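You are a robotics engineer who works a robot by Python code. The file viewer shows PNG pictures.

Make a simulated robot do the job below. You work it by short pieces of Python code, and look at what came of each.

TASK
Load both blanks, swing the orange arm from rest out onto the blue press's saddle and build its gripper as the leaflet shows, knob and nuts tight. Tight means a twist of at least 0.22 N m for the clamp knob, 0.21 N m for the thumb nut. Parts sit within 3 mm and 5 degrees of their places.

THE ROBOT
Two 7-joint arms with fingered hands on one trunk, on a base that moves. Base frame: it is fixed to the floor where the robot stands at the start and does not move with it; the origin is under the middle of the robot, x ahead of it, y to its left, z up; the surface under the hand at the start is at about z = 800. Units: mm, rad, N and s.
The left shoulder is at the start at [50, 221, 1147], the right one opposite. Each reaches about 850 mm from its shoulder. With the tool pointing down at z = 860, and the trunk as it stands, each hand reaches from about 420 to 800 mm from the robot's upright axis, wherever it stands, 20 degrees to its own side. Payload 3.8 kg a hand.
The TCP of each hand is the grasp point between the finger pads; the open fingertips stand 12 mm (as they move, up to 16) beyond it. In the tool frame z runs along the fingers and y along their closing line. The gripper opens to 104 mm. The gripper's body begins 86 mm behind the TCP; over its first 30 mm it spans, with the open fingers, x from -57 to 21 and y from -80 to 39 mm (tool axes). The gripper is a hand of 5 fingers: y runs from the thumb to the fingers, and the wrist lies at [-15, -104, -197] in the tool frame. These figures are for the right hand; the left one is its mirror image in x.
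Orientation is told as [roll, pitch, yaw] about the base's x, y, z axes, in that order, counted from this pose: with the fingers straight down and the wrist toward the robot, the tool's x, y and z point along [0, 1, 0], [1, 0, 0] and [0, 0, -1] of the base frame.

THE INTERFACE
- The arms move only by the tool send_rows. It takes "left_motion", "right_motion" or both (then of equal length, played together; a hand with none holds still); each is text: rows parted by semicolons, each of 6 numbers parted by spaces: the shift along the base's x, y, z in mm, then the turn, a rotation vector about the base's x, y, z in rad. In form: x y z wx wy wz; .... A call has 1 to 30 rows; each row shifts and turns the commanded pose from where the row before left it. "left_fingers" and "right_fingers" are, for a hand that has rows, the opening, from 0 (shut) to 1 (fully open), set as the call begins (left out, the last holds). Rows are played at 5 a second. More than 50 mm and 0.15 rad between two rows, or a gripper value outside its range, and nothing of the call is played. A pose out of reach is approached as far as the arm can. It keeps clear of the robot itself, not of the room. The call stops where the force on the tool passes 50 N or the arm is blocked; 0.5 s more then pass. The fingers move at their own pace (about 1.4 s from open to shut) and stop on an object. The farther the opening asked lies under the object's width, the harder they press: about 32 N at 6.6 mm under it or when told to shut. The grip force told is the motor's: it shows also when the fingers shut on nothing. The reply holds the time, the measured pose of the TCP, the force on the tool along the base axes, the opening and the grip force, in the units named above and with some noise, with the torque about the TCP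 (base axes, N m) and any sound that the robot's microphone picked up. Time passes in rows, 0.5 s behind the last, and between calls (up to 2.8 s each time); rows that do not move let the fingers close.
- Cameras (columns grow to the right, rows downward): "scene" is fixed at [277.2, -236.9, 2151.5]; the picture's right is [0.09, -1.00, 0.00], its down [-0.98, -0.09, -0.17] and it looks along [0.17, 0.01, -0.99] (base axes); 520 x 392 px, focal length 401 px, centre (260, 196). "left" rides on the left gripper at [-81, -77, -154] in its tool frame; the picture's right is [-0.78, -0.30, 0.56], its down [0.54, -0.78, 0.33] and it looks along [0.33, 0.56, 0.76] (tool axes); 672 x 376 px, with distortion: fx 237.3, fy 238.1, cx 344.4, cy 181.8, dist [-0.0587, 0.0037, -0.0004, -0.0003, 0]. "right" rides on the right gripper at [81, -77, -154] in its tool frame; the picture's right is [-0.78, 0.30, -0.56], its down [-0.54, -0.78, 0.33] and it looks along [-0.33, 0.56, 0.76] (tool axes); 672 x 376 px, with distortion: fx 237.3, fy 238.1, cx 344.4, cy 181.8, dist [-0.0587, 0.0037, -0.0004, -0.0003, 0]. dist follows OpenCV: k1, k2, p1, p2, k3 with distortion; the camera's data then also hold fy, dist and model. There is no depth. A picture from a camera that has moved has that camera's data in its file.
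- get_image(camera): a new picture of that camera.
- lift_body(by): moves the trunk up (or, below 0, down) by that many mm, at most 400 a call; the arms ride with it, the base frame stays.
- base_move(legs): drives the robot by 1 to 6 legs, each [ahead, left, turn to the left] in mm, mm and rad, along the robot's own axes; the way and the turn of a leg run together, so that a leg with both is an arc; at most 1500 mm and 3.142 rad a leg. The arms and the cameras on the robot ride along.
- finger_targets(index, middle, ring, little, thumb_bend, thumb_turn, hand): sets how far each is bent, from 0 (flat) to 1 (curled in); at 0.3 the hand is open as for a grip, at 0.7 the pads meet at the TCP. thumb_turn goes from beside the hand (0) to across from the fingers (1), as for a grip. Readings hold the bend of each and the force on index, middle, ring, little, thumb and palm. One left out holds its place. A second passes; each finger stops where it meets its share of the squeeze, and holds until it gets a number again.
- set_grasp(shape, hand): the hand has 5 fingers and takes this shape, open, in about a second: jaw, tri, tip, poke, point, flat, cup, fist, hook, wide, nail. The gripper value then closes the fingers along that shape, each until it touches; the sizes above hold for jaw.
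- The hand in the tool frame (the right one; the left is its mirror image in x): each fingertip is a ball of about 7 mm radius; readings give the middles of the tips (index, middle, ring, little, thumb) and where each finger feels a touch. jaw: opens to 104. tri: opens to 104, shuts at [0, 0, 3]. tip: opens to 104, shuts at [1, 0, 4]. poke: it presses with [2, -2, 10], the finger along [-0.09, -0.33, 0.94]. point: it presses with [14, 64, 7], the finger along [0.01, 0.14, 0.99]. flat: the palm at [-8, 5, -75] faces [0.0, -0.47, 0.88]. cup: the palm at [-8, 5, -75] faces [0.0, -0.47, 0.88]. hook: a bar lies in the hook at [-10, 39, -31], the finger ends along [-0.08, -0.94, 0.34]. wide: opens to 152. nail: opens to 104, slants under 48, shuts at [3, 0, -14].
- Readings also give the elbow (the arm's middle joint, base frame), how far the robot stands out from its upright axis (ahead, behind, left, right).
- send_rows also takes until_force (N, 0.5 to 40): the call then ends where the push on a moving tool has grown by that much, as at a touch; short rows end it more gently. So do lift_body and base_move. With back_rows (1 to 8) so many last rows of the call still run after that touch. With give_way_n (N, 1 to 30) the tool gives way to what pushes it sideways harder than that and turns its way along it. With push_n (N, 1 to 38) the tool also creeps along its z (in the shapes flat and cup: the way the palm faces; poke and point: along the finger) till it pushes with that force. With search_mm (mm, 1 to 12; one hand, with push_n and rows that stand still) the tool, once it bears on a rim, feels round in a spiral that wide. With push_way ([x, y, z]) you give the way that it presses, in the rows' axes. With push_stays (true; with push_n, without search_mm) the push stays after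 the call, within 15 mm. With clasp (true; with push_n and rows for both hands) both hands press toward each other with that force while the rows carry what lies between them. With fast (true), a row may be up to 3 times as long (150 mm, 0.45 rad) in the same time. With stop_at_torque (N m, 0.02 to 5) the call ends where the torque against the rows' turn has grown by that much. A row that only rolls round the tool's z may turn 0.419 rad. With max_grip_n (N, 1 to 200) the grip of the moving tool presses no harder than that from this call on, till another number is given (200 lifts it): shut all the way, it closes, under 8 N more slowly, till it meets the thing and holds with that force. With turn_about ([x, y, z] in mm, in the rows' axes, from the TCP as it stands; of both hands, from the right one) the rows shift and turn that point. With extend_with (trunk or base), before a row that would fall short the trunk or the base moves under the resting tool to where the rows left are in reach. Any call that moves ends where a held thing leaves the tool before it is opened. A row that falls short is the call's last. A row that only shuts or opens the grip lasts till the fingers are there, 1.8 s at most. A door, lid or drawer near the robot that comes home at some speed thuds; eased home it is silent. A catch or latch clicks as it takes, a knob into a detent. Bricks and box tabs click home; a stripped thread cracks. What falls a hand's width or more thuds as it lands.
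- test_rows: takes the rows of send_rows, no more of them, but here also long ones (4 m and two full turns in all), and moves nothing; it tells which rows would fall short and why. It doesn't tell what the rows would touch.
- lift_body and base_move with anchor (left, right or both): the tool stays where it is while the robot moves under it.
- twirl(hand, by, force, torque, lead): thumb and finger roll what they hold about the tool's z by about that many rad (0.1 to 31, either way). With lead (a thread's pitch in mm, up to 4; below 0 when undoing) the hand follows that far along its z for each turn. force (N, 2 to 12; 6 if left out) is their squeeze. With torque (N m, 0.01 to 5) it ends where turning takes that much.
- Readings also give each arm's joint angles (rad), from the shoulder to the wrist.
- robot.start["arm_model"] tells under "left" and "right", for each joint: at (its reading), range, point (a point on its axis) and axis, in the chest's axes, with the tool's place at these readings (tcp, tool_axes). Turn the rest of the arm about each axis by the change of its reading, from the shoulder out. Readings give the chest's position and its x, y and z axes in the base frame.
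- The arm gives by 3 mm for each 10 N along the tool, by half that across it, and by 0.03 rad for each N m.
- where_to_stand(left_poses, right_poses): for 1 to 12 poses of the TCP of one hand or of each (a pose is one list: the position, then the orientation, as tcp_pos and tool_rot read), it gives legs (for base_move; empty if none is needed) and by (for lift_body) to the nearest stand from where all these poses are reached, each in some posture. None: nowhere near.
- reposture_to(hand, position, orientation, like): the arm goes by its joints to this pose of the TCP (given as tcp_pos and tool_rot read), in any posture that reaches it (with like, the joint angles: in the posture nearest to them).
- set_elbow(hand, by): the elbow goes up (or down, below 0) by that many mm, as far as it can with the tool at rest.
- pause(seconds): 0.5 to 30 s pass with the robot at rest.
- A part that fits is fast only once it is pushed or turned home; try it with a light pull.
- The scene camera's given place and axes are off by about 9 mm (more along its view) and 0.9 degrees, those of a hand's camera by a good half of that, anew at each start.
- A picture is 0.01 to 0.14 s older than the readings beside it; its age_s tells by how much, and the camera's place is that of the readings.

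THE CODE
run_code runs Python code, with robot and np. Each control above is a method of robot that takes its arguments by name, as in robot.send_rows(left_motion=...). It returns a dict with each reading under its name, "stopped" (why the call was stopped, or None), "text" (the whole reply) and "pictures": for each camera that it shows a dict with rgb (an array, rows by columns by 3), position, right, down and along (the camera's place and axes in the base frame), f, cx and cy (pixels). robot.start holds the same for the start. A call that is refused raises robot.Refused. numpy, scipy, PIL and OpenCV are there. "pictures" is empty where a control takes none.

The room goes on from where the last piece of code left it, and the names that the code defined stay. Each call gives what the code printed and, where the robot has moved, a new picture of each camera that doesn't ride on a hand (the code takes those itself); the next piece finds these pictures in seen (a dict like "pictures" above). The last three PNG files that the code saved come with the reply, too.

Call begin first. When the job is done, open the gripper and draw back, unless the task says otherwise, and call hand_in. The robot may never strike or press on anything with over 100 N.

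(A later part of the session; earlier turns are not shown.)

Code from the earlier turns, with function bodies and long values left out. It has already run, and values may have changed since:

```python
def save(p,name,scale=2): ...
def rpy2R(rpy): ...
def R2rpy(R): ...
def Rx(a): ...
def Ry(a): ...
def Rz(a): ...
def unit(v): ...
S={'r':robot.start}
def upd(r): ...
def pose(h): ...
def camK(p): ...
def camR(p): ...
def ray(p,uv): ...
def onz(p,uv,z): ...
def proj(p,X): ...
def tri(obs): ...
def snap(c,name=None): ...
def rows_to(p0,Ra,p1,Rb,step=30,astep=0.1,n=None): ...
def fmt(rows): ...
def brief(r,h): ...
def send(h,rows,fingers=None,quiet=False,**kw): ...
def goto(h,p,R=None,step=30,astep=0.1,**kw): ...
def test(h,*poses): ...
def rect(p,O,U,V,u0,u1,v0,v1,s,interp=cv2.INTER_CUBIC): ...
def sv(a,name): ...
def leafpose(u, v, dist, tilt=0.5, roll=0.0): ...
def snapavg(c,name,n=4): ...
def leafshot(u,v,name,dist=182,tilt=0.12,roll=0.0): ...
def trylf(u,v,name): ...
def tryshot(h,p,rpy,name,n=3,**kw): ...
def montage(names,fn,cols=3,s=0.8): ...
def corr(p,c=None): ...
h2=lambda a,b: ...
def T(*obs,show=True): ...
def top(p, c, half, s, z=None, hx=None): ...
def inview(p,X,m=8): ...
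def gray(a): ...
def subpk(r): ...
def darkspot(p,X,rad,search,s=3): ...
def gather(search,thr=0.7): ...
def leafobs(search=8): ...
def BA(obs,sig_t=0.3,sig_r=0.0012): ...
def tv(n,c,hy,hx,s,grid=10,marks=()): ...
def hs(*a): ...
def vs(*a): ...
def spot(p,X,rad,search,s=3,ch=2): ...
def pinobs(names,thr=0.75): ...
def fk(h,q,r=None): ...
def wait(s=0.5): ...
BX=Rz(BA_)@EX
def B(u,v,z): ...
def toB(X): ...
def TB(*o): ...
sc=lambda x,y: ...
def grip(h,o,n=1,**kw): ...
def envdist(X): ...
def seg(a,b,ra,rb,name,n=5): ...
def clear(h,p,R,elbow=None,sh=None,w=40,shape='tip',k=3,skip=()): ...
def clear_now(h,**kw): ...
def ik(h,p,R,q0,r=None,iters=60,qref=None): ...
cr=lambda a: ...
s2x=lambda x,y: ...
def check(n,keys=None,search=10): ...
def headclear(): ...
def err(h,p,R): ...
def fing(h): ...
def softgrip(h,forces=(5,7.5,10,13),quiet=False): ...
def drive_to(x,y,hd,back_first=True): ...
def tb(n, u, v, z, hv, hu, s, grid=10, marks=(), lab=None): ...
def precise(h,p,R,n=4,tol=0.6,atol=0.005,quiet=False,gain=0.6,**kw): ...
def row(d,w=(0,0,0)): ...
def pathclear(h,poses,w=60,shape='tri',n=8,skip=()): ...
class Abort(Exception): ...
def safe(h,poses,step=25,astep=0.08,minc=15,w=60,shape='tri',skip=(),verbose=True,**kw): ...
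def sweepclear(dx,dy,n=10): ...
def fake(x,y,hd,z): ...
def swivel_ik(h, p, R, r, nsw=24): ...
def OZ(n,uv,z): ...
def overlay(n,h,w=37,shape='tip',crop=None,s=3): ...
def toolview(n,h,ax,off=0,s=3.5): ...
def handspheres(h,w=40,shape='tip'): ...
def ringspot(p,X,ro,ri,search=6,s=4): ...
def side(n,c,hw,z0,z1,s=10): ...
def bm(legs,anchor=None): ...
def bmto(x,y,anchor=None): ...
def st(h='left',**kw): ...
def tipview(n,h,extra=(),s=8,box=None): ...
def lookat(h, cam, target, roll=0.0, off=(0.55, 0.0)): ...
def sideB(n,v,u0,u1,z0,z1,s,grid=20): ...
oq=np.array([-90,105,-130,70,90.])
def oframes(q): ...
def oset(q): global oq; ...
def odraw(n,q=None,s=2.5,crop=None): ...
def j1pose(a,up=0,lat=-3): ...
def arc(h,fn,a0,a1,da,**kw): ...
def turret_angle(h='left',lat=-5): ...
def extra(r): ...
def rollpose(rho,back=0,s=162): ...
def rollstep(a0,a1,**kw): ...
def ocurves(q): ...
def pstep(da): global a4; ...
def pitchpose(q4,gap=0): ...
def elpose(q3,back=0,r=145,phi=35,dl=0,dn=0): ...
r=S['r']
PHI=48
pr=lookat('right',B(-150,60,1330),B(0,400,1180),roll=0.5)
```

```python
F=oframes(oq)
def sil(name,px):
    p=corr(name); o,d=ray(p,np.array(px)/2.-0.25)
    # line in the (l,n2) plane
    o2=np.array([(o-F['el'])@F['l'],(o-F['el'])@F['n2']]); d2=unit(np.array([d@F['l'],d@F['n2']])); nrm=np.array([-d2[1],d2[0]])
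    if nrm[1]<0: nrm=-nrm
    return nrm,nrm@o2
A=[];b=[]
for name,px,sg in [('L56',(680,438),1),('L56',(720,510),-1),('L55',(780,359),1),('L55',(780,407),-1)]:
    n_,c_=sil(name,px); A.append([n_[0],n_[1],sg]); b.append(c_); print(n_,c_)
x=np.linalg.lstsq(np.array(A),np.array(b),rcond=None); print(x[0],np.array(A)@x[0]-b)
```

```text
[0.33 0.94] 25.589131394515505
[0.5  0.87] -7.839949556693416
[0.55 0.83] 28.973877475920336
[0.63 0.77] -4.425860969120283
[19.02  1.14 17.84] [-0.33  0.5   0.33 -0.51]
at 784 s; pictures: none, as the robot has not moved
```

```python
def elp(q3,back=0): return elpose(q3,back+3,phi=PHI,dl=-1,dn=1)
precise('left',*elp(-130),step=10)
grip('left',0.5,n=3); fing('left')
softgrip('left',(5,8,12,18,24))
p=snapavg('left','L57'); sv(odraw('L57',s=2),'L57.png')
```

```text
left at [ 550.1  -36.2 1122.5] bench [  18.54  414.46 1122.5 ] err [-0.21  0.02 -0.38] [2.72 1.44 0.74] F [-0.23, -0.11, 0.25]
left w 51.4 g 0.2 ff [0.1, 0.1, 0.0, 0.0, 0.0, 0.1] tips [[-8.7, 33.2, 4.4], [8.7, 33.3, 4.2], [-0.2, -33.0, 2.8]] F [0.11, 0.16, 0.04] M [-0.02, -0.04, -0.01]
left w 27.9 g 24.2 ff [11.2, 10.6, 0.0, 0.1, 21.6, 0.0] tips [[-8.2, 21.2, 4.2], [9.3, 21.0, 3.6], [-0.5, -23.9, 2.5]] F [1.34, -0.11, 0.0] M [0.05, -0.01, -0.07] left_touch=[[-7.9, 16.7, 2.4], [9.1, 17.5, 3.3], None, None, [-0.2, -19.3, 1.9]]
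at 795 s; pictures: scene, L57.png
```

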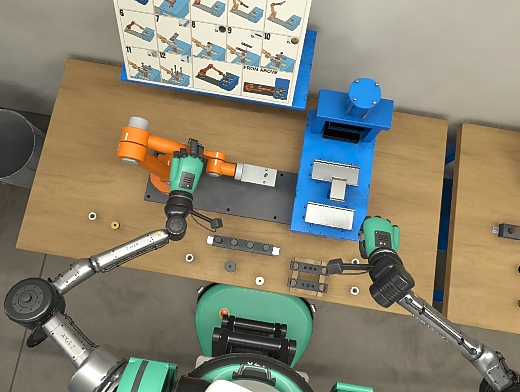

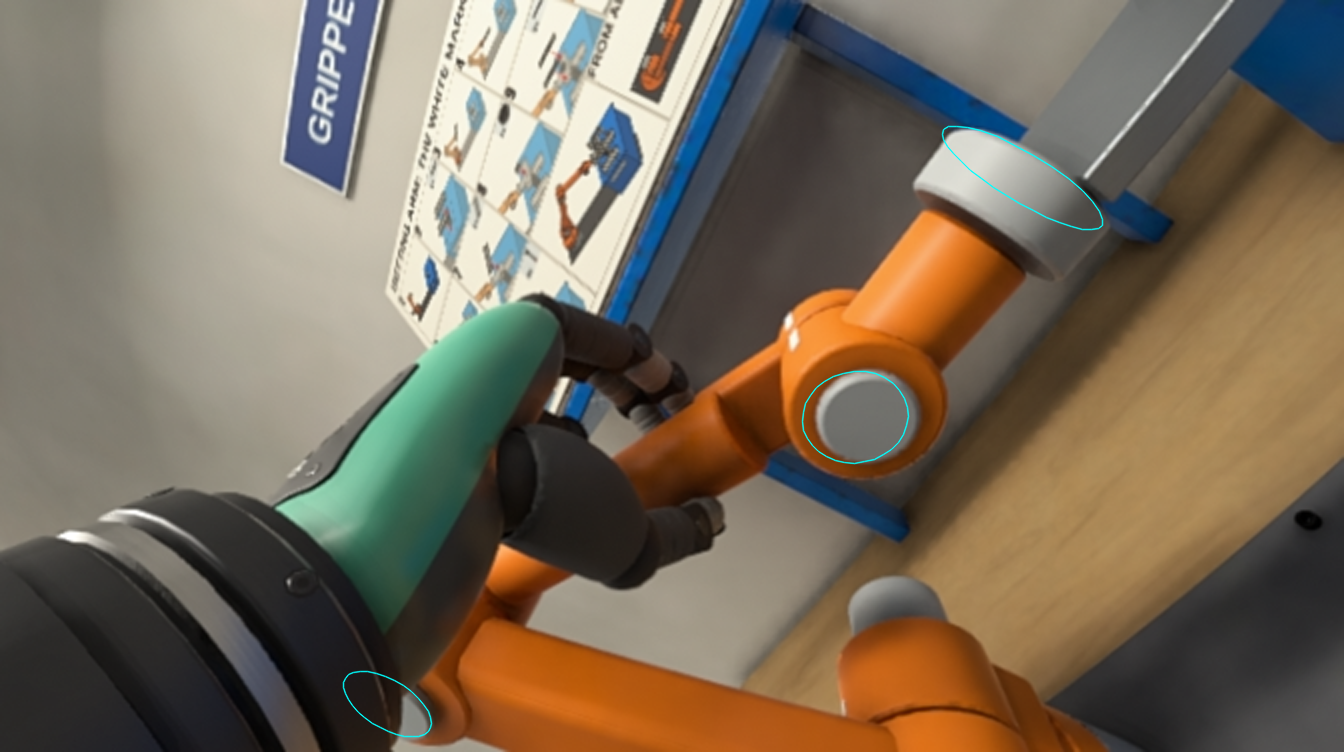

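```python
a3=-130
def estep(da,uf=22):
    global a3
    r=arc('left',elp,a3,a3+da,1.0,until_force=uf); s=r['stopped']; ex=extra(r)
    a3+=da; r=wait(0.6)
    q=oq.copy(); q[2]=a3; F=oframes(q); M=np.array([F['d2'],F['l'],F['n2']])
    f=M@r['left_mean force']; m=M@r['left_moment']; d,w=err('left',*elp(a3))
    print(a3,'F(d2,l,n2)',f,'M',m,'lag',M@d,'w',r['left_width'],'ff',r['left_finger forces'],'touch',r.get('left_touch'),s,ex); return f,s
for da in (1.5,1.5,2): 
    f,s=estep(da)
    if s: break
```

```text
-128.5 F(d2,l,n2) [ 0.76  2.15 -4.49] M [ 0.05  0.08 -0.06] lag [-1.04 -0.57  3.48] w 27.2 ff [10.6, 10.4, 0.0, 0.0, 23.1, 0.1] touch [[-8.5, 17.0, 3.1], [9.4, 17.1, 3.6], None, None, [-0.7, -20.7, 2.4]] None {}
-127.0 F(d2,l,n2) [ 1.17  1.89 -7.95] M [-0.01  0.11 -0.07] lag [-1.22  0.31  7.3 ] w 25.6 ff [9.9, 10.1, 0.0, 0.0, 25.2, 0.0] touch [[-8.1, 16.2, 2.5], [8.6, 16.3, 2.6], None, None, [0.1, -20.3, 2.3]] None {}
-125.0 F(d2,l,n2) [  1.27   2.39 -13.12] M [ 0.03  0.1  -0.12] lag [-0.17 -0.2   9.8 ] w 26.0 ff [8.9, 8.3, 0.0, 0.1, 23.9, 0.0] touch [[-7.6, 15.2, 3.2], [8.7, 14.5, 3.3], None, None, [-0.7, -22.1, 5.0]] None {}
at 799 s; pictures: scene
```

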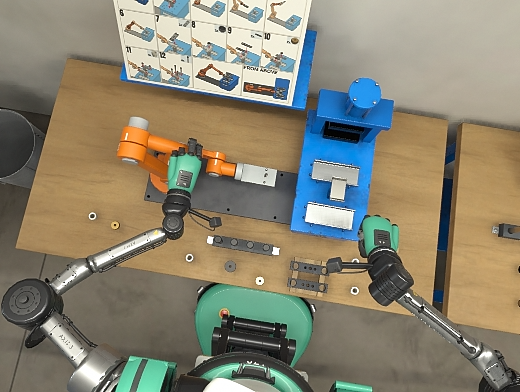

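```python
print(pose('left')[0],elp(a3)[0],err('left',*elp(a3))); fing('left'); print(S['r']['text'][:1500])
p=snapavg('left','L58'); sv(odraw('L58',s=2),'L58.png')
```

```text
[ 550.   -37.7 1124.6] [ 549.61  -40.88 1133.87] (array([-0.39, -3.18,  9.27]), array([-0.01, -0.02, -0.  ]))
left w 26.0 g 24.3 ff [8.9, 8.3, 0.0, 0.1, 23.9, 0.0] tips [[-7.6, 18.8, 2.6], [8.1, 20.0, 3.5], [0.5, -26.5, 3.2]] F [2.58, 3.14, -12.76] M [0.1, 0.01, -0.12] left_touch=[[-7.6, 15.2, 3.2], [8.7, 14.5, 3.3], None, None, [-0.7, -22.1, 5.0]]
time: 799.3
left_tcp_pos: [550.0, -37.7, 1124.6]
left_tool_rot: [0.455, -0.661, -0.358]
left_force: [2.7, 4.0, -11.8]
left_mean force: [2.58, 3.14, -12.76]
left_moment: [0.1, 0.01, -0.12]
left_width: 26.0
left_grasp_force: 24.3
left_shape: tri
left_bend: [0.61, 0.6, 1.0, 1.0, 0.56, 1.0]
left_finger forces: [8.9, 8.3, 0.0, 0.1, 23.9, 0.0]
left_fingertips: [[-7.6, 18.8, 2.6], [8.1, 20.0, 3.5], [25.4, -3.7, -65.7], [37.0, -5.3, -71.7], [0.5, -26.5, 3.2]]
left_touch: [[-7.6, 15.2, 3.2], [8.7, 14.5, 3.3], -, -, [-0.7, -22.1, 5.0]]
left_joint angles: [1.354, 1.157, -1.67, 2.058, -0.147, -0.967, 1.349]
left_elbow: [139.4, 209.6, 1284.1]
right_tcp_pos: [367.6, -480.0, 1218.8]
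right_tool_rot: [-0.002, 0.0, -0.065]
right_force: [-0.1, 0.0, -0.3]
right_mean force: [0.04, 0.03, -0.11]
right_moment: [0.03, -0.01, 0.0]
right_width: 0.3
right_grasp_force: 0.0
right_shape: poke
right_bend: [0.71, 0.93, 0.95, 0.96, 1.0, 1.0]
right_finger forces: [0.1, 0.0, 0.1, 0.0, 0.0, 0.1]
right_fingertips: [[1.9, 0.7, 2.8], [-8.4, -3.3, -46.8], [-25.0, -6.9, -54.8], [-37.1, -8.9, -61.4], [5.7, -2.7, -40.4]]
right_joint angles: [1.843, 1.236, -1.52, 2.293, 1.26, -1.426, 1.089]
right_elbow: [66.9, -750.9, 1357.2]
trunk travel left (down, up): [-394.0, 63.0]
robot x, y, heading: [-40.3, -256.0, -0.054]
stands out: [610.0, 348.0, 546.0, 550.0]
chest position: [-63.7, -254.7, 1322.8]
chest axes: [[0.9985, -0.0524, -0.0143], [0.0524, 0.9986, -0.0014], [0.0143, 0.0006, 0.9999]]
at 799 s; pictures: L58.png
```

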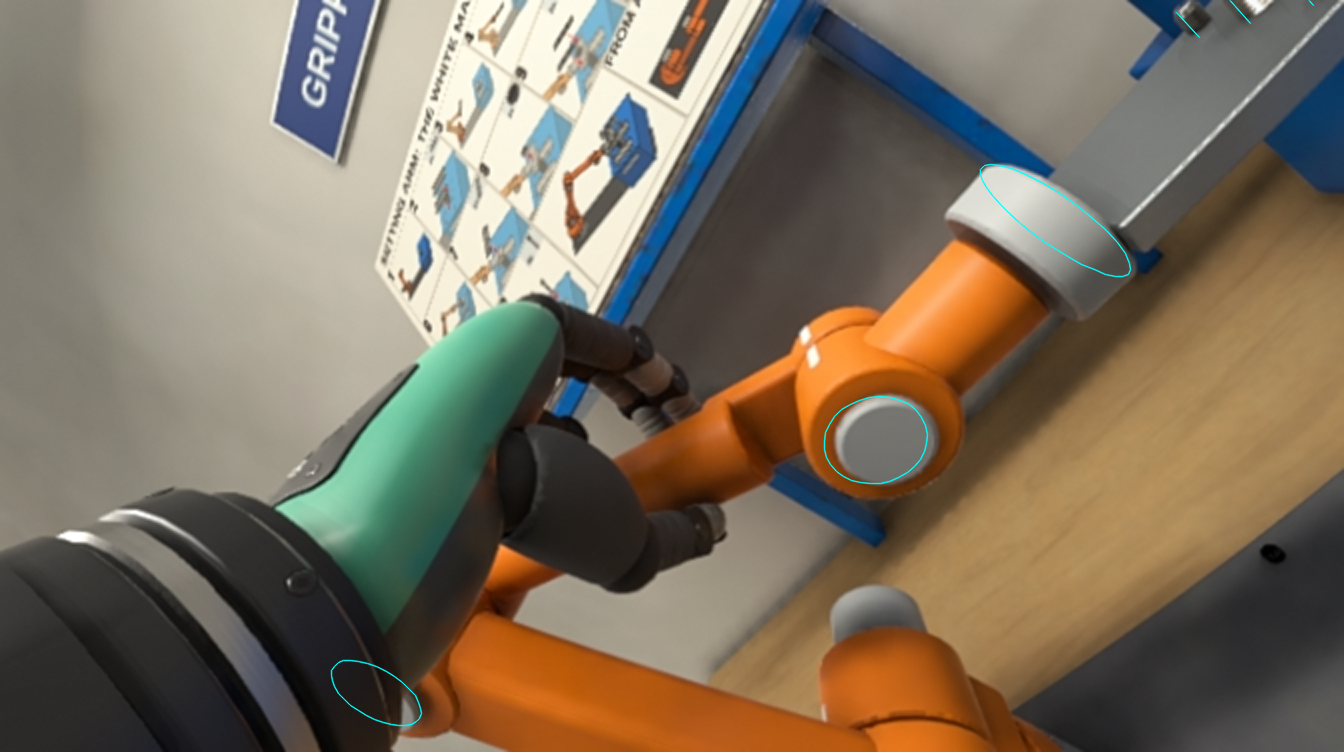

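```python
arc('left',elp,a3,-130,1.0); a3=-130; wait(0.5); print(S['r']['left_mean force'])
grip('left',0.62,n=4)
def elp(q3,back=0): return elpose(q3,back-4,r=155,phi=36,dl=-1,dn=1)
test('left',elp(-130),elp(-110),elp(-90),elp(-70))
precise('left',*elp(-130),step=5,astep=0.04)
grip('left',0.5,n=3)
softgrip('left',(5,10,16,24,32))
p=snapavg('left','L59'); sv(odraw('L59',s=2),'L59.png')
```

```text
[3.18, 0.41, -0.21]
every row is in reach
left fingertips at the last pose, as now bent (base frame): [[582.0, -25.0, 1297.0], [583.0, -11.0, 1287.0], [508.0, 6.0, 1276.0], [503.0, 16.0, 1272.0], [532.0, -52.0, 1240.0]]
left at [ 553.6  -44.6 1114.7] bench [  22.54  406.29 1114.7 ] err [ 1.37  0.84 -0.67] [ 0.93 -1.87 -1.99] F [-0.3, 0.45, 0.19]
left w 22.1 g 31.9 ff [18.2, 14.1, 0.0, 0.0, 28.9, 0.1] tips [[-8.2, 19.1, 3.2], [9.9, 15.9, 3.7], [-0.3, -18.0, 2.0]] F [8.07, 1.78, 0.12] M [-0.11, 0.08, 0.04] left_touch=[[-10.5, 24.1, -9.3], [10.0, 12.4, 1.3], None, None, [-1.0, -15.8, -5.3]]
at 816 s; pictures: scene, L59.png
```

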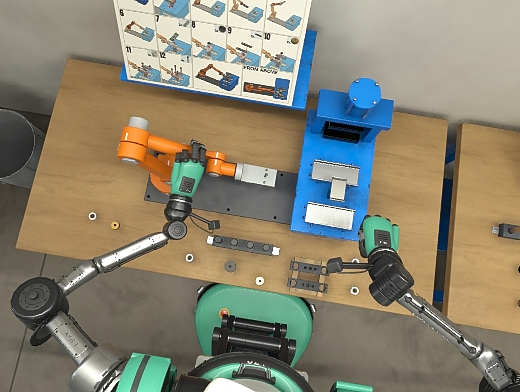

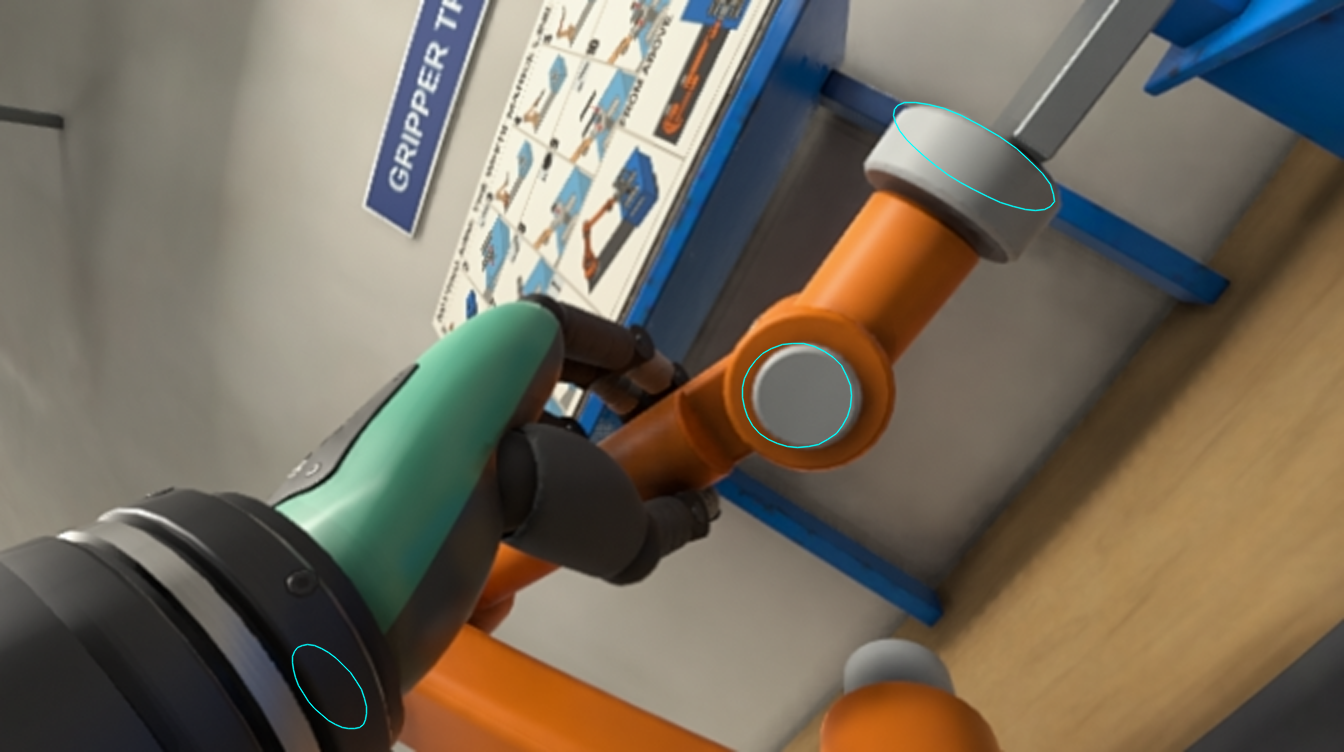

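```python
DL=0
send('left',[np.r_[BX*3.5,0,0,0]],quiet=True); DL+=3.5; r=wait(0.6); print(r['left_mean force'])
def elp(q3,back=0): return elpose(q3,back-4,r=155,phi=36,dl=-1+DL,dn=1)
for da in (2,2,2):
    f,s=estep(da)
    if s or abs(f[1])>6: break
```

```text
[3.44, 3.76, -0.14]
-128 F(d2,l,n2) [-0.93  2.81 -8.38] M [ 0.1   0.01 -0.  ] lag [-0.75 -2.32  8.41] w 21.6 ff [15.5, 12.1, 0.1, 0.0, 34.5, 0.0] touch [[-10.2, 22.4, -9.7], [9.8, 12.0, 0.1], None, None, [0.8, -19.5, -6.1]] None {}
-126 F(d2,l,n2) [ -1.37   3.01 -15.39] M [ 0.17  0.01 -0.01] lag [ 0.14 -3.7  14.1 ] w 20.6 ff [14.5, 11.3, 0.1, 0.1, 36.3, 0.1] touch [[-10.4, 20.7, -10.1], [8.4, 11.2, -0.6], None, None, [0.1, -19.7, -6.6]] None {}
-124 F(d2,l,n2) [ -1.11   1.88 -20.75] M [ 0.13  0.15 -0.01] lag [ 1.16 -3.49 18.77] w 20.0 ff [13.7, 11.2, 0.0, 0.0, 39.4, 0.0] touch [[-11.5, 17.5, -8.2], [9.3, 10.1, 0.3], None, None, [-0.2, -22.7, -8.5]] None {}
at 821 s; pictures: scene
```

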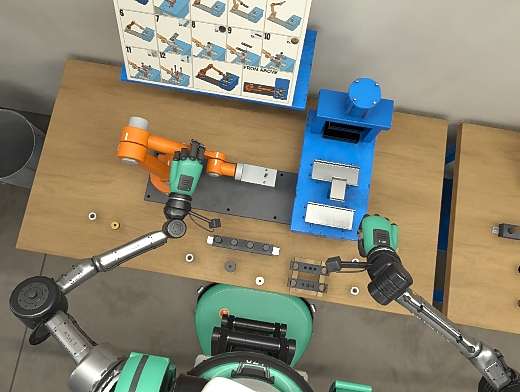

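```python
for da in (1.5,1.5):
    f,s=estep(da); print(pose('left')[0])
    if s or abs(f[1])>6 or abs(f[2])>30: break
p=snapavg('left','L60'); sv(odraw('L60',s=2),'L60.png')
```

```text
-122.5 F(d2,l,n2) [ -0.84   2.62 -23.  ] M [0.16 0.15 0.01] lag [ 1.11 -4.1  19.02] w 19.8 ff [13.4, 11.1, 0.0, 0.0, 39.9, 0.0] touch [[-9.8, 17.9, -9.3], [9.2, 10.1, -0.4], None, None, [0.4, -21.8, -7.5]] None {}
[ 562.5  -45.1 1115. ]
-121.0 F(d2,l,n2) [  1.98   5.86 -29.91] M [0.21 0.09 0.03] lag [ 1.09 -2.67 14.74] w 19.7 ff [14.1, 11.9, 0.1, 0.0, 40.0, 0.0] touch [[-9.7, 16.7, -8.6], [9.1, 10.2, -0.3], None, None, [0.1, -21.8, -6.6]] None {}
[ 560.9  -47.9 1122.8]
at 824 s; pictures: scene, L60.png
```

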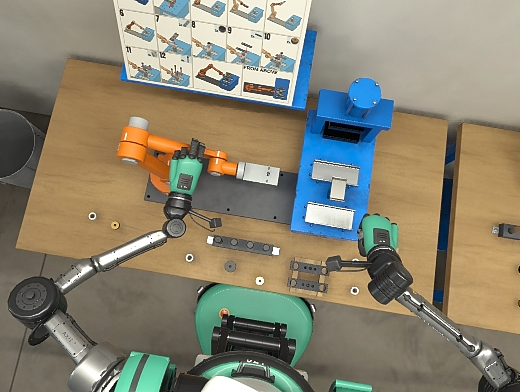

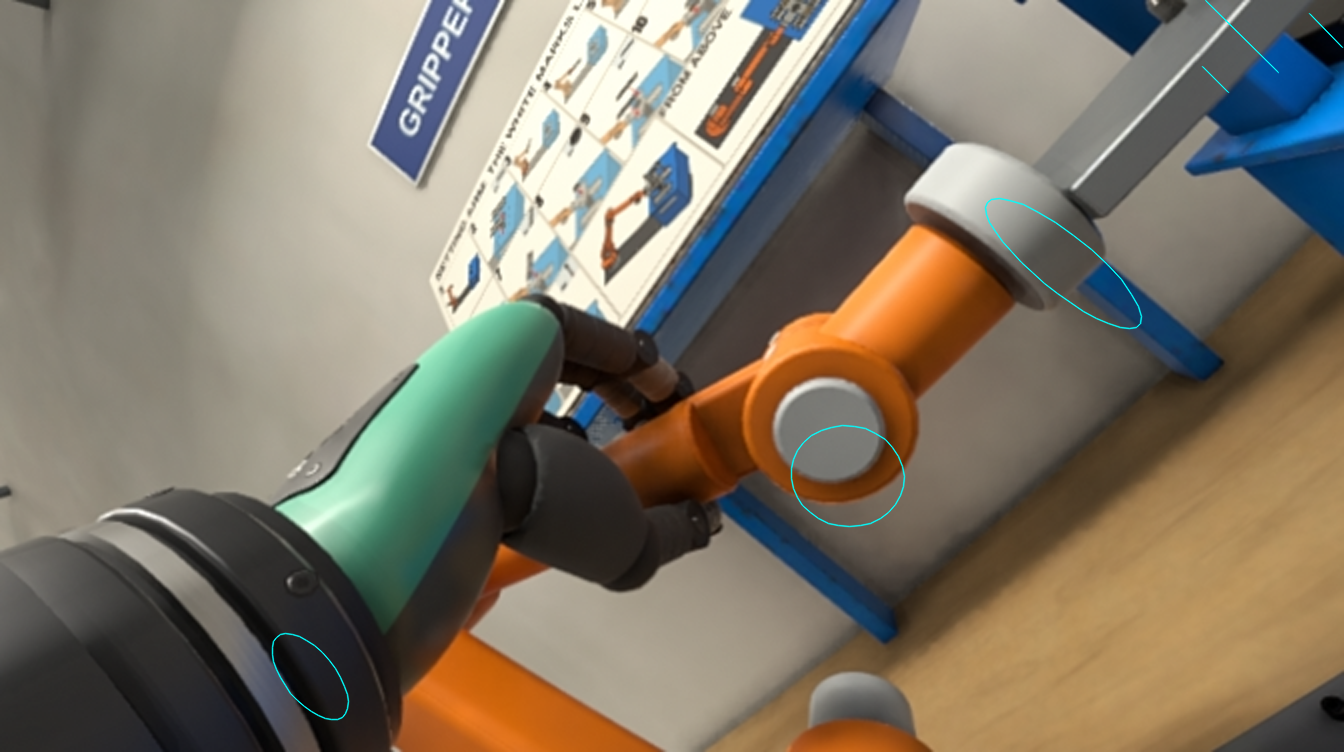

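```python
send('left',[np.r_[BX*2.5,0,0,0]],quiet=True); DL+=2.5
def estep2(da):
    global DL
    f,s=estep(da,uf=12)
    if not s and abs(f[1])>3.0:
        d=float(np.clip(f[1]*0.5,-3,3)); send('left',[np.r_[BX*d,0,0,0]],quiet=True); DL+=d
    return f,s
for da in (3,5,6):
    f,s=estep2(da)
    if s or abs(f[0])>12 or abs(f[2])>38: break
q=oq.copy(); q[2]=a3-5.5
p=snapavg('left','L61'); sv(odraw('L61',q,s=2),'L61.png')
```

```text
-118.0 F(d2,l,n2) [  2.4    2.57 -29.7 ] M [ 0.21  0.07 -0.01] lag [ 1.28 -0.42 15.27] w 19.4 ff [13.2, 11.4, 0.0, 0.0, 40.0, 0.1] touch [[-9.7, 16.6, -7.7], [8.8, 8.8, -0.2], None, None, [-0.2, -23.2, -7.2]] None {}
-113.0 F(d2,l,n2) [  1.37   0.55 -30.49] M [ 0.18  0.06 -0.06] lag [ 0.59 -2.01 14.87] w 19.4 ff [12.2, 11.4, 0.0, 0.0, 40.8, 0.1] touch [[-9.7, 16.2, -8.1], [9.3, 9.7, 0.8], None, None, [-0.5, -22.8, -7.4]] None {}
-107.0 F(d2,l,n2) [  0.65  -1.39 -31.21] M [ 0.11 -0.05 -0.01] lag [ 0.71 -1.21  7.52] w 19.4 ff [12.2, 11.6, 0.1, 0.0, 40.7, 0.1] touch [[-10.3, 16.8, -8.4], [9.4, 8.0, -0.2], None, None, [-1.1, -23.6, -7.5]] None {}
at 831 s; pictures: scene, L61.png
```

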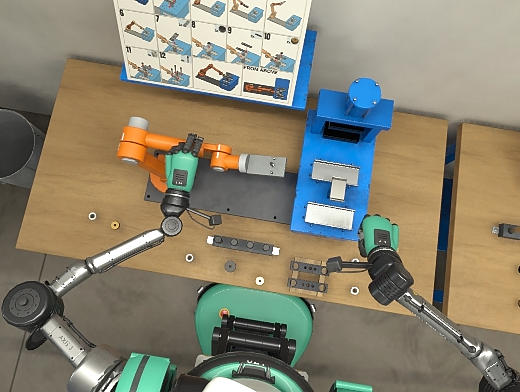

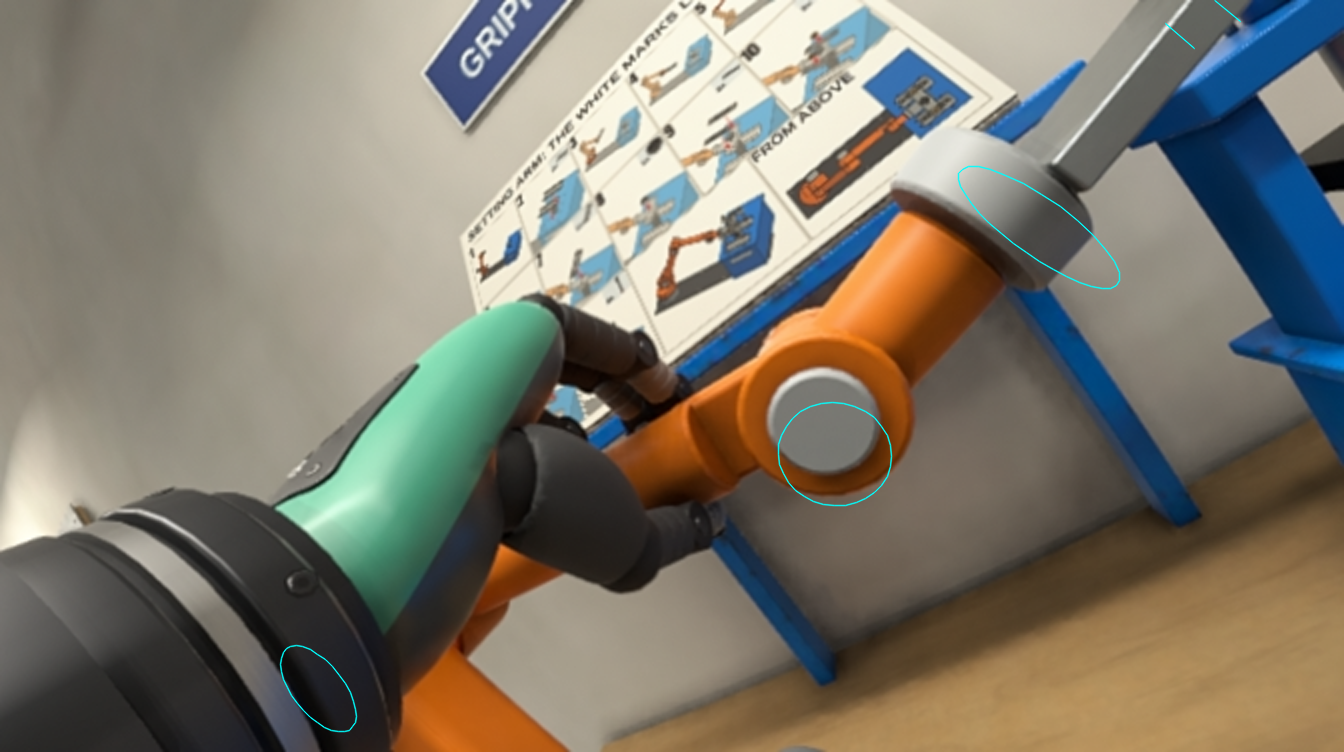

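```python
for da in (8,8,7):
    f,s=estep2(da)
    if s or abs(f[0])>12 or abs(f[2])>38: break
q=oq.copy(); q[2]=a3-3
p=snapavg('left','L62'); sv(odraw('L62',q,s=2),'L62.png')
p=snapavg('right','R62'); sv(odraw('R62',q,s=2),'R62.png')
```

```text
-99.0 F(d2,l,n2) [ -1.11  -1.46 -30.96] M [ 0.12 -0.02 -0.02] lag [ 1.66 -1.79  6.17] w 19.4 ff [12.0, 11.5, 0.1, 0.0, 40.7, 0.1] touch [[-9.9, 16.0, -7.7], [8.9, 8.5, 0.2], None, None, [-0.8, -24.4, -8.1]] None {}
-91.0 F(d2,l,n2) [ -4.29  -1.15 -30.08] M [ 0.14 -0.06 -0.02] lag [ 0.85 -1.09  6.87] w 19.4 ff [12.1, 11.5, 0.0, 0.0, 40.8, 0.0] touch [[-9.9, 16.4, -8.5], [9.7, 8.6, 0.4], None, None, [-0.7, -23.3, -8.4]] None {}
-84.0 F(d2,l,n2) [ -6.4   -1.01 -29.62] M [ 0.15 -0.11 -0.02] lag [ 0.55 -1.93  6.66] w 19.4 ff [12.3, 11.6, 0.1, 0.0, 40.5, 0.1] touch [[-9.0, 15.0, -8.2], [9.7, 7.6, 0.1], None, None, [-0.3, -24.2, -8.1]] None {}
at 839 s; pictures: scene, L62.png, R62.png
```

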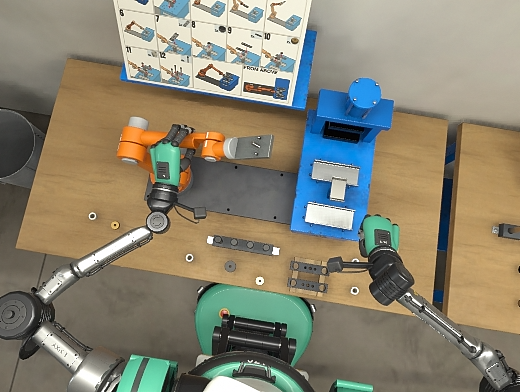

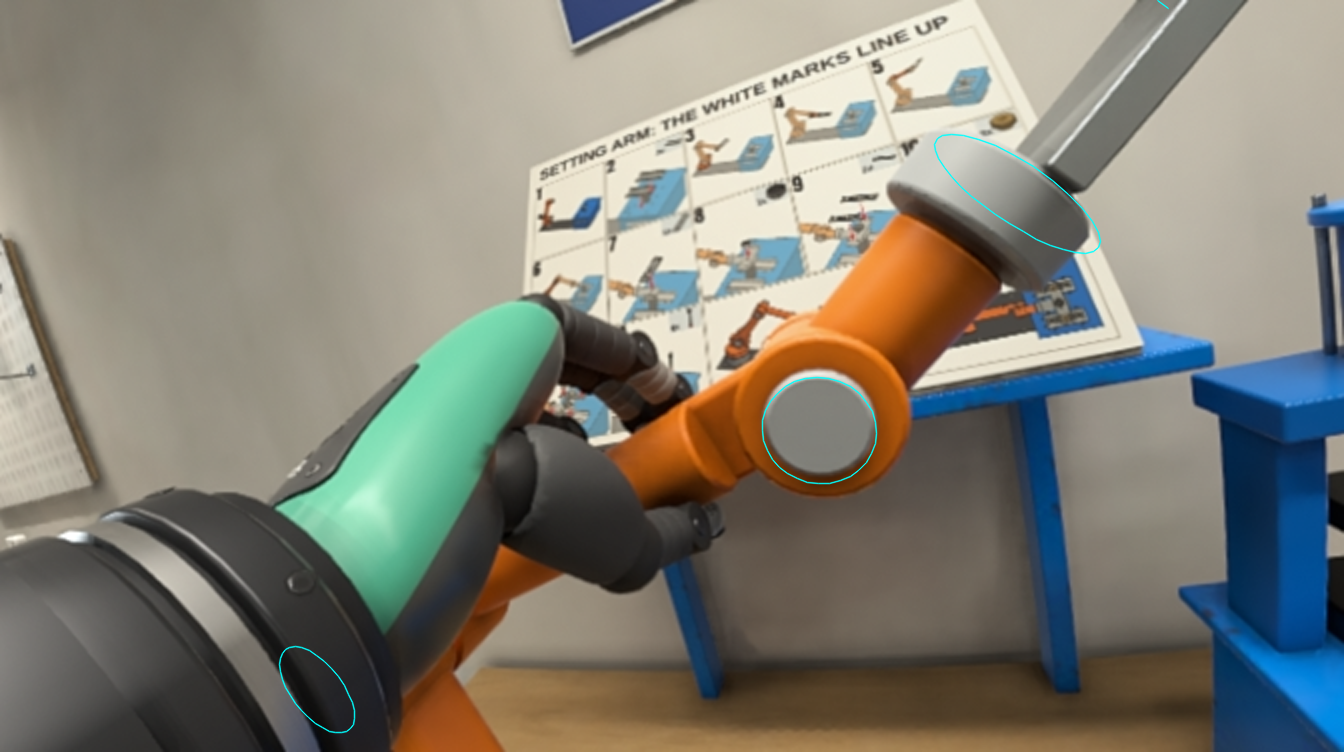

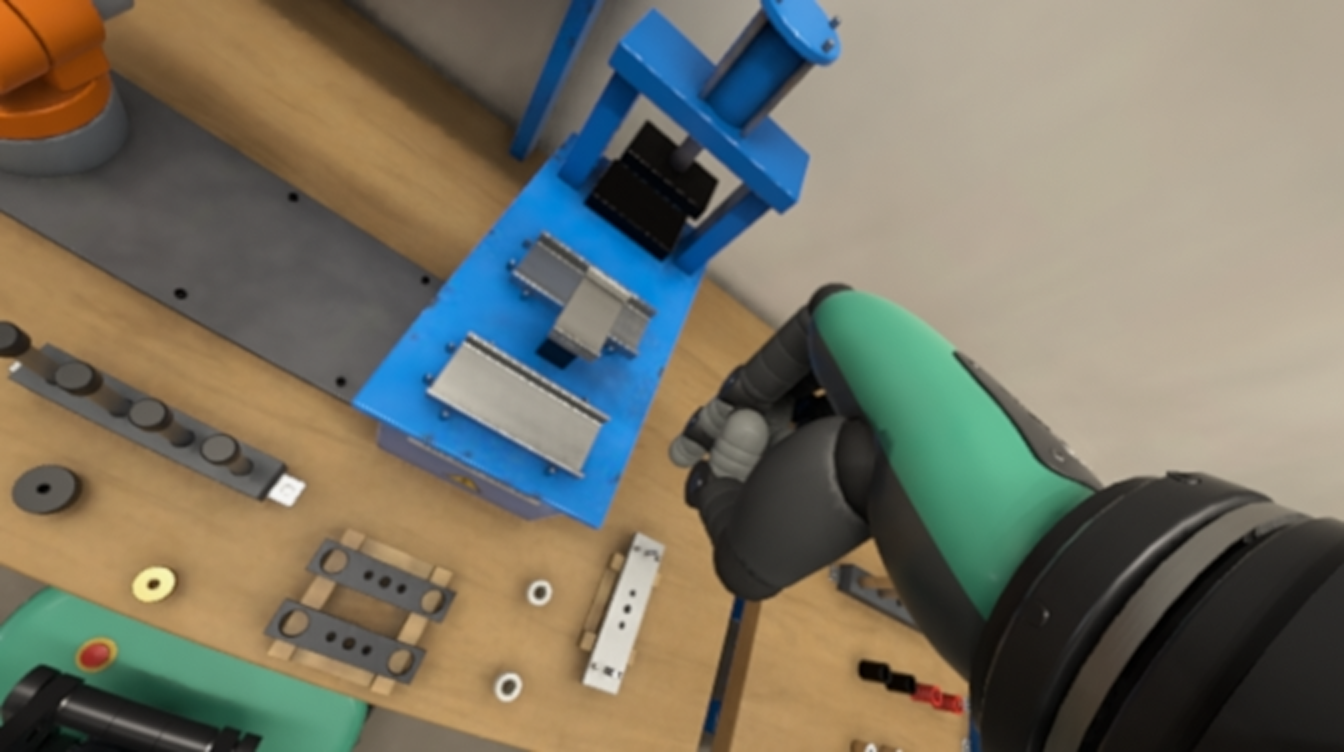

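```python
for da in (5,2.5,2,1.5,1.5,1.5):
    f,s=estep2(da)
    if s or abs(f[0])>14 or abs(f[2])>34: break
q=oq.copy(); q[2]=-75
p=snapavg('left','L63'); sv(odraw('L63',q,s=2),'L63.png')
```

```text
-79.0 F(d2,l,n2) [ -8.41  -1.41 -29.4 ] M [ 0.19 -0.11 -0.06] lag [ 0.93 -2.23  6.78] w 19.4 ff [12.0, 11.1, 0.0, 0.0, 41.2, 0.0] touch [[-9.4, 15.1, -7.3], [8.6, 8.7, 0.0], None, None, [0.0, -24.8, -7.2]] None {}
-76.5 F(d2,l,n2) [ -9.33  -0.51 -29.39] M [ 0.2  -0.15 -0.02] lag [ 0.5  -2.62  7.65] w 19.4 ff [12.1, 11.3, 0.1, 0.0, 41.1, 0.1] touch [[-9.5, 14.8, -6.9], [8.6, 7.8, -0.2], None, None, [0.2, -23.8, -8.7]] None {}
-74.5 F(d2,l,n2) [ -9.4   -2.7  -29.28] M [ 0.19 -0.15 -0.05] lag [-0.19 -2.08  6.63] w 19.4 ff [11.5, 10.7, 0.0, 0.0, 41.5, 0.1] touch [[-9.2, 13.3, -6.7], [8.1, 7.7, -0.4], None, None, [0.9, -24.5, -8.3]] None {}
-73.0 F(d2,l,n2) [-10.24  -2.54 -29.05] M [ 0.24 -0.15 -0.1 ] lag [ 0.29 -2.35  6.8 ] w 19.4 ff [11.7, 10.7, 0.1, 0.0, 41.6, 0.1] touch [[-8.6, 14.3, -6.5], [8.6, 8.3, -0.3], None, None, [1.7, -23.9, -7.8]] None {}
-71.5 F(d2,l,n2) [-11.64  -2.38 -33.02] M [ 0.29 -0.09 -0.07] lag [-0.97 -1.59  9.84] w 19.7 ff [10.9, 10.2, 0.0, 0.0, 43.1, 0.0] touch [[-9.0, 13.2, -7.5], [9.1, 7.4, -1.6], None, None, [2.1, -24.9, -8.2]] None {}
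-70.0 F(d2,l,n2) [-11.08  -2.95 -36.19] M [ 0.32 -0.06 -0.09] lag [-0.28 -3.54 12.59] w 19.2 ff [10.4, 9.9, 0.1, 0.1, 43.8, 0.0] touch [[-9.0, 12.4, -5.8], [9.9, 7.1, -0.9], None, None, [2.4, -25.3, -8.4]] None {}
at 848 s; pictures: scene, L63.png
```

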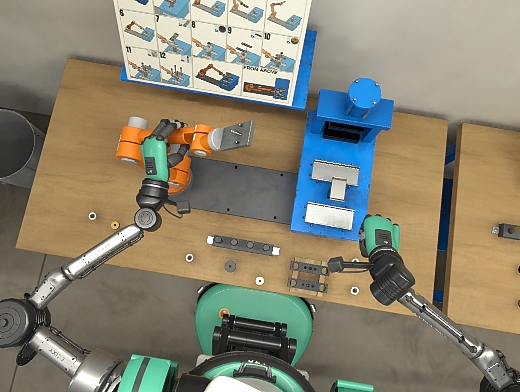

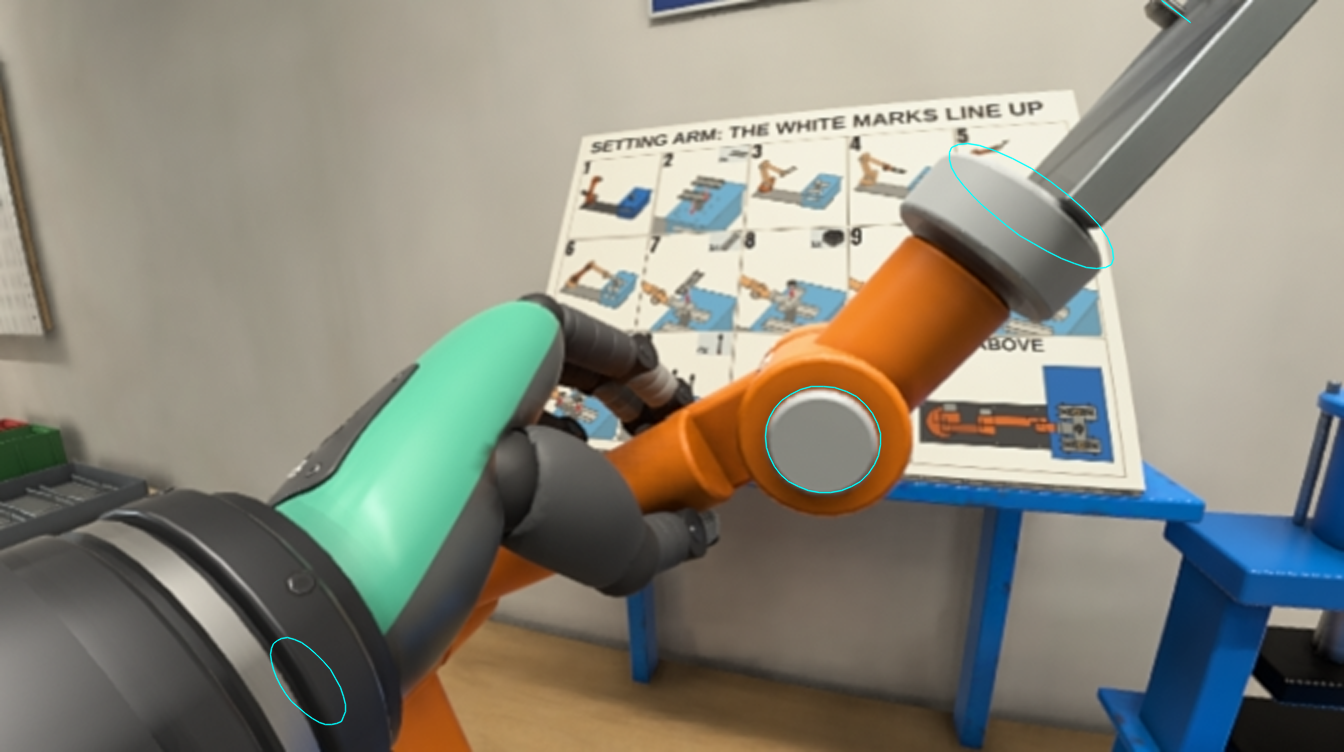

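```python
F=oframes([0,105,-75,19.6,0])
for i in range(10):
    r=wait(0.6); f=np.array(r['left_mean force']); print(np.round([f@F['d2'],f@F['l'],f@F['n2']],1),pose('left')[0])
    if np.linalg.norm(f)<6: break
    d=f*0.3; d=d*min(1,6/np.linalg.norm(d))
    send('left',[np.r_[d/2,0,0,0]]*2,quiet=True)
grip('left',0.7,n=5); fing('left')
oset([0,105,-75,19.6,0])
```

```text
[ -8.6  -2.5 -37. ] [ 564.7  -40.8 1258.5]
[ -7.    0.  -28.7] [ 564.5  -41.  1258. ]
[ -4.2   1.3 -21.5] [ 562.9  -41.6 1256.8]
[ -2.5   1.1 -15. ] [ 563.4  -41.2 1255.6]
[-1.1  0.8 -9.8] [ 563.9  -42.6 1254.2]
[-0.1  2.  -7.2] [ 564.2  -42.5 1253.8]
[ 1.5  3.6 -1.6] [ 564.   -42.7 1252.3]
left w 71.9 g 0.0 ff [0.0, 0.0, 1.3, 0.2, 0.1, 0.0] tips [[-7.6, 43.6, 3.3], [8.9, 42.9, 3.8], [0.0, -44.9, 3.0]] F [0.3, -0.51, -2.45] M [0.02, 0.03, 0.03] left_touch=[None, None, [27.4, 1.4, -31.6], None, None]
at 860 s; pictures: scene
```

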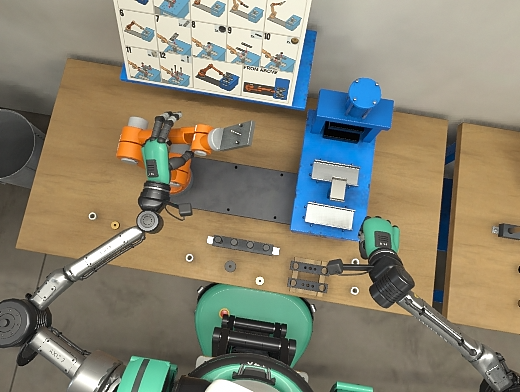

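```python
p,R=pose('left')
goto('left',p-R[:,2]*70,R,step=12)
F=oframes(oq)
for cam in [B(-200,520,1400),B(-170,560,1400),B(-170,480,1420)]:
  for roll in (0,-0.5,0.5):
    pl=lookat('left',cam,F['el'],roll=roll); print(cam,roll,pl[0],R2rpy(pl[1]),clear('left',*pl,w=70,shape='tri',k=2),pathclear('left',[pl],w=70),end=' ')
    p0,Ra=pose('left'); print(robot.test_rows(left_motion=fmt(rows_to(p0,Ra,*pl,n=1)))['text'].split('\n')[0][:100])
```

```text
t=861.7 left pos [508.1, -15.8, 1275.9] rot [-0.869, -0.723, 0.608] F [0.7, -0.1, 0.5] M [-0.02, 0.04, 0.02] w 71.9 g 0.1 stop: None left joints allow a turn about the tool's z of=[0.698, -1.745]
[ 338.29   82.27 1400.  ] 0 [ 459.12  185.82 1295.67] [ 0.1  -0.39  0.06] [(118, 'o_el', 'finger'), (127, 'o_up', 'finger')] [(43, 'o_fore', 'finger')] every row is in reach
[ 338.29   82.27 1400.  ] -0.5 [ 488.48  168.92 1321.63] [ 0.41 -0.32 -0.38] [(121, 'o_el', 'finger'), (131, 'o_up', 'finger')] [(43, 'o_fore', 'finger')] every row is in reach
[ 338.29   82.27 1400.  ] 0.5 [ 428.4   184.58 1267.26] [-0.2  -0.33  0.49] [(113, 'o_el', 'finger'), (122, 'o_up', 'finger')] [(43, 'o_fore', 'finger')] every row is in reach
[ 370.64  120.4  1400.  ] 0 [ 488.23  202.12 1274.69] [-0.02 -0.3   0.03] [(107, 'o_el', 'finger'), (116, 'o_up', 'finger')] [(43, 'o_fore', 'finger')] every row is in reach
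[ 370.64  120.4  1400.  ] -0.5 [ 518.73  185.88 1300.06] [ 0.27 -0.29 -0.41] [(107, 'o_el', 'finger'), (120, 'o_up', 'finger')] [(43, 'o_fore', 'finger')] every row is in reach
[ 370.64  120.4  1400.  ] 0.5 [ 454.45  199.88 1248.79] [-0.28 -0.2   0.44] [(102, 'o_el', 'finger'), (111, 'o_up', 'finger')] [(43, 'o_fore', 'finger')] every row is in reach
[ 365.84   40.54 1420.  ] 0 [ 466.22  164.76 1316.56] [ 0.24 -0.28  0.08] [(122, 'o_el', 'finger'), (131, 'o_up', 'finger')] [(43, 'o_fore', 'finger')] every row is in reach
[ 365.84   40.54 1420.  ] -0.5 [ 500.59  146.4  1337.29] [ 0.5  -0.17 -0.34] [(124, 'o_el', 'finger'), (128, 'o_fore', 'finger')] [(43, 'o_fore', 'finger')] every row is in reach
[ 365.84   40.54 1420.  ] 0.5 [ 431.65  164.19 1291.21] [-0.04 -0.29  0.52] [(116, 'o_el', 'finger'), (125, 'o_up', 'finger')] [(43, 'o_fore', 'finger')] every row is in reach
at 862 s; pictures: scene
```

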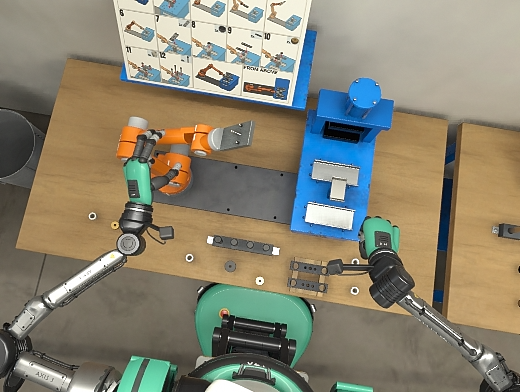

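```python
pl=lookat('left',B(-170,560,1380),F['el'],roll=0)
safe('left',[pl],w=70)
p=snapavg('left','L64'); sv(odraw('L64',s=2),'L64.png')
```

```text
left [ 493.   200.5 1259.6] elbow [10.5, 252.5, 1333.8] [(97, 'o_el', 'finger'), (106, 'o_up', 'finger')]
at 864 s; pictures: scene, L64.png
```

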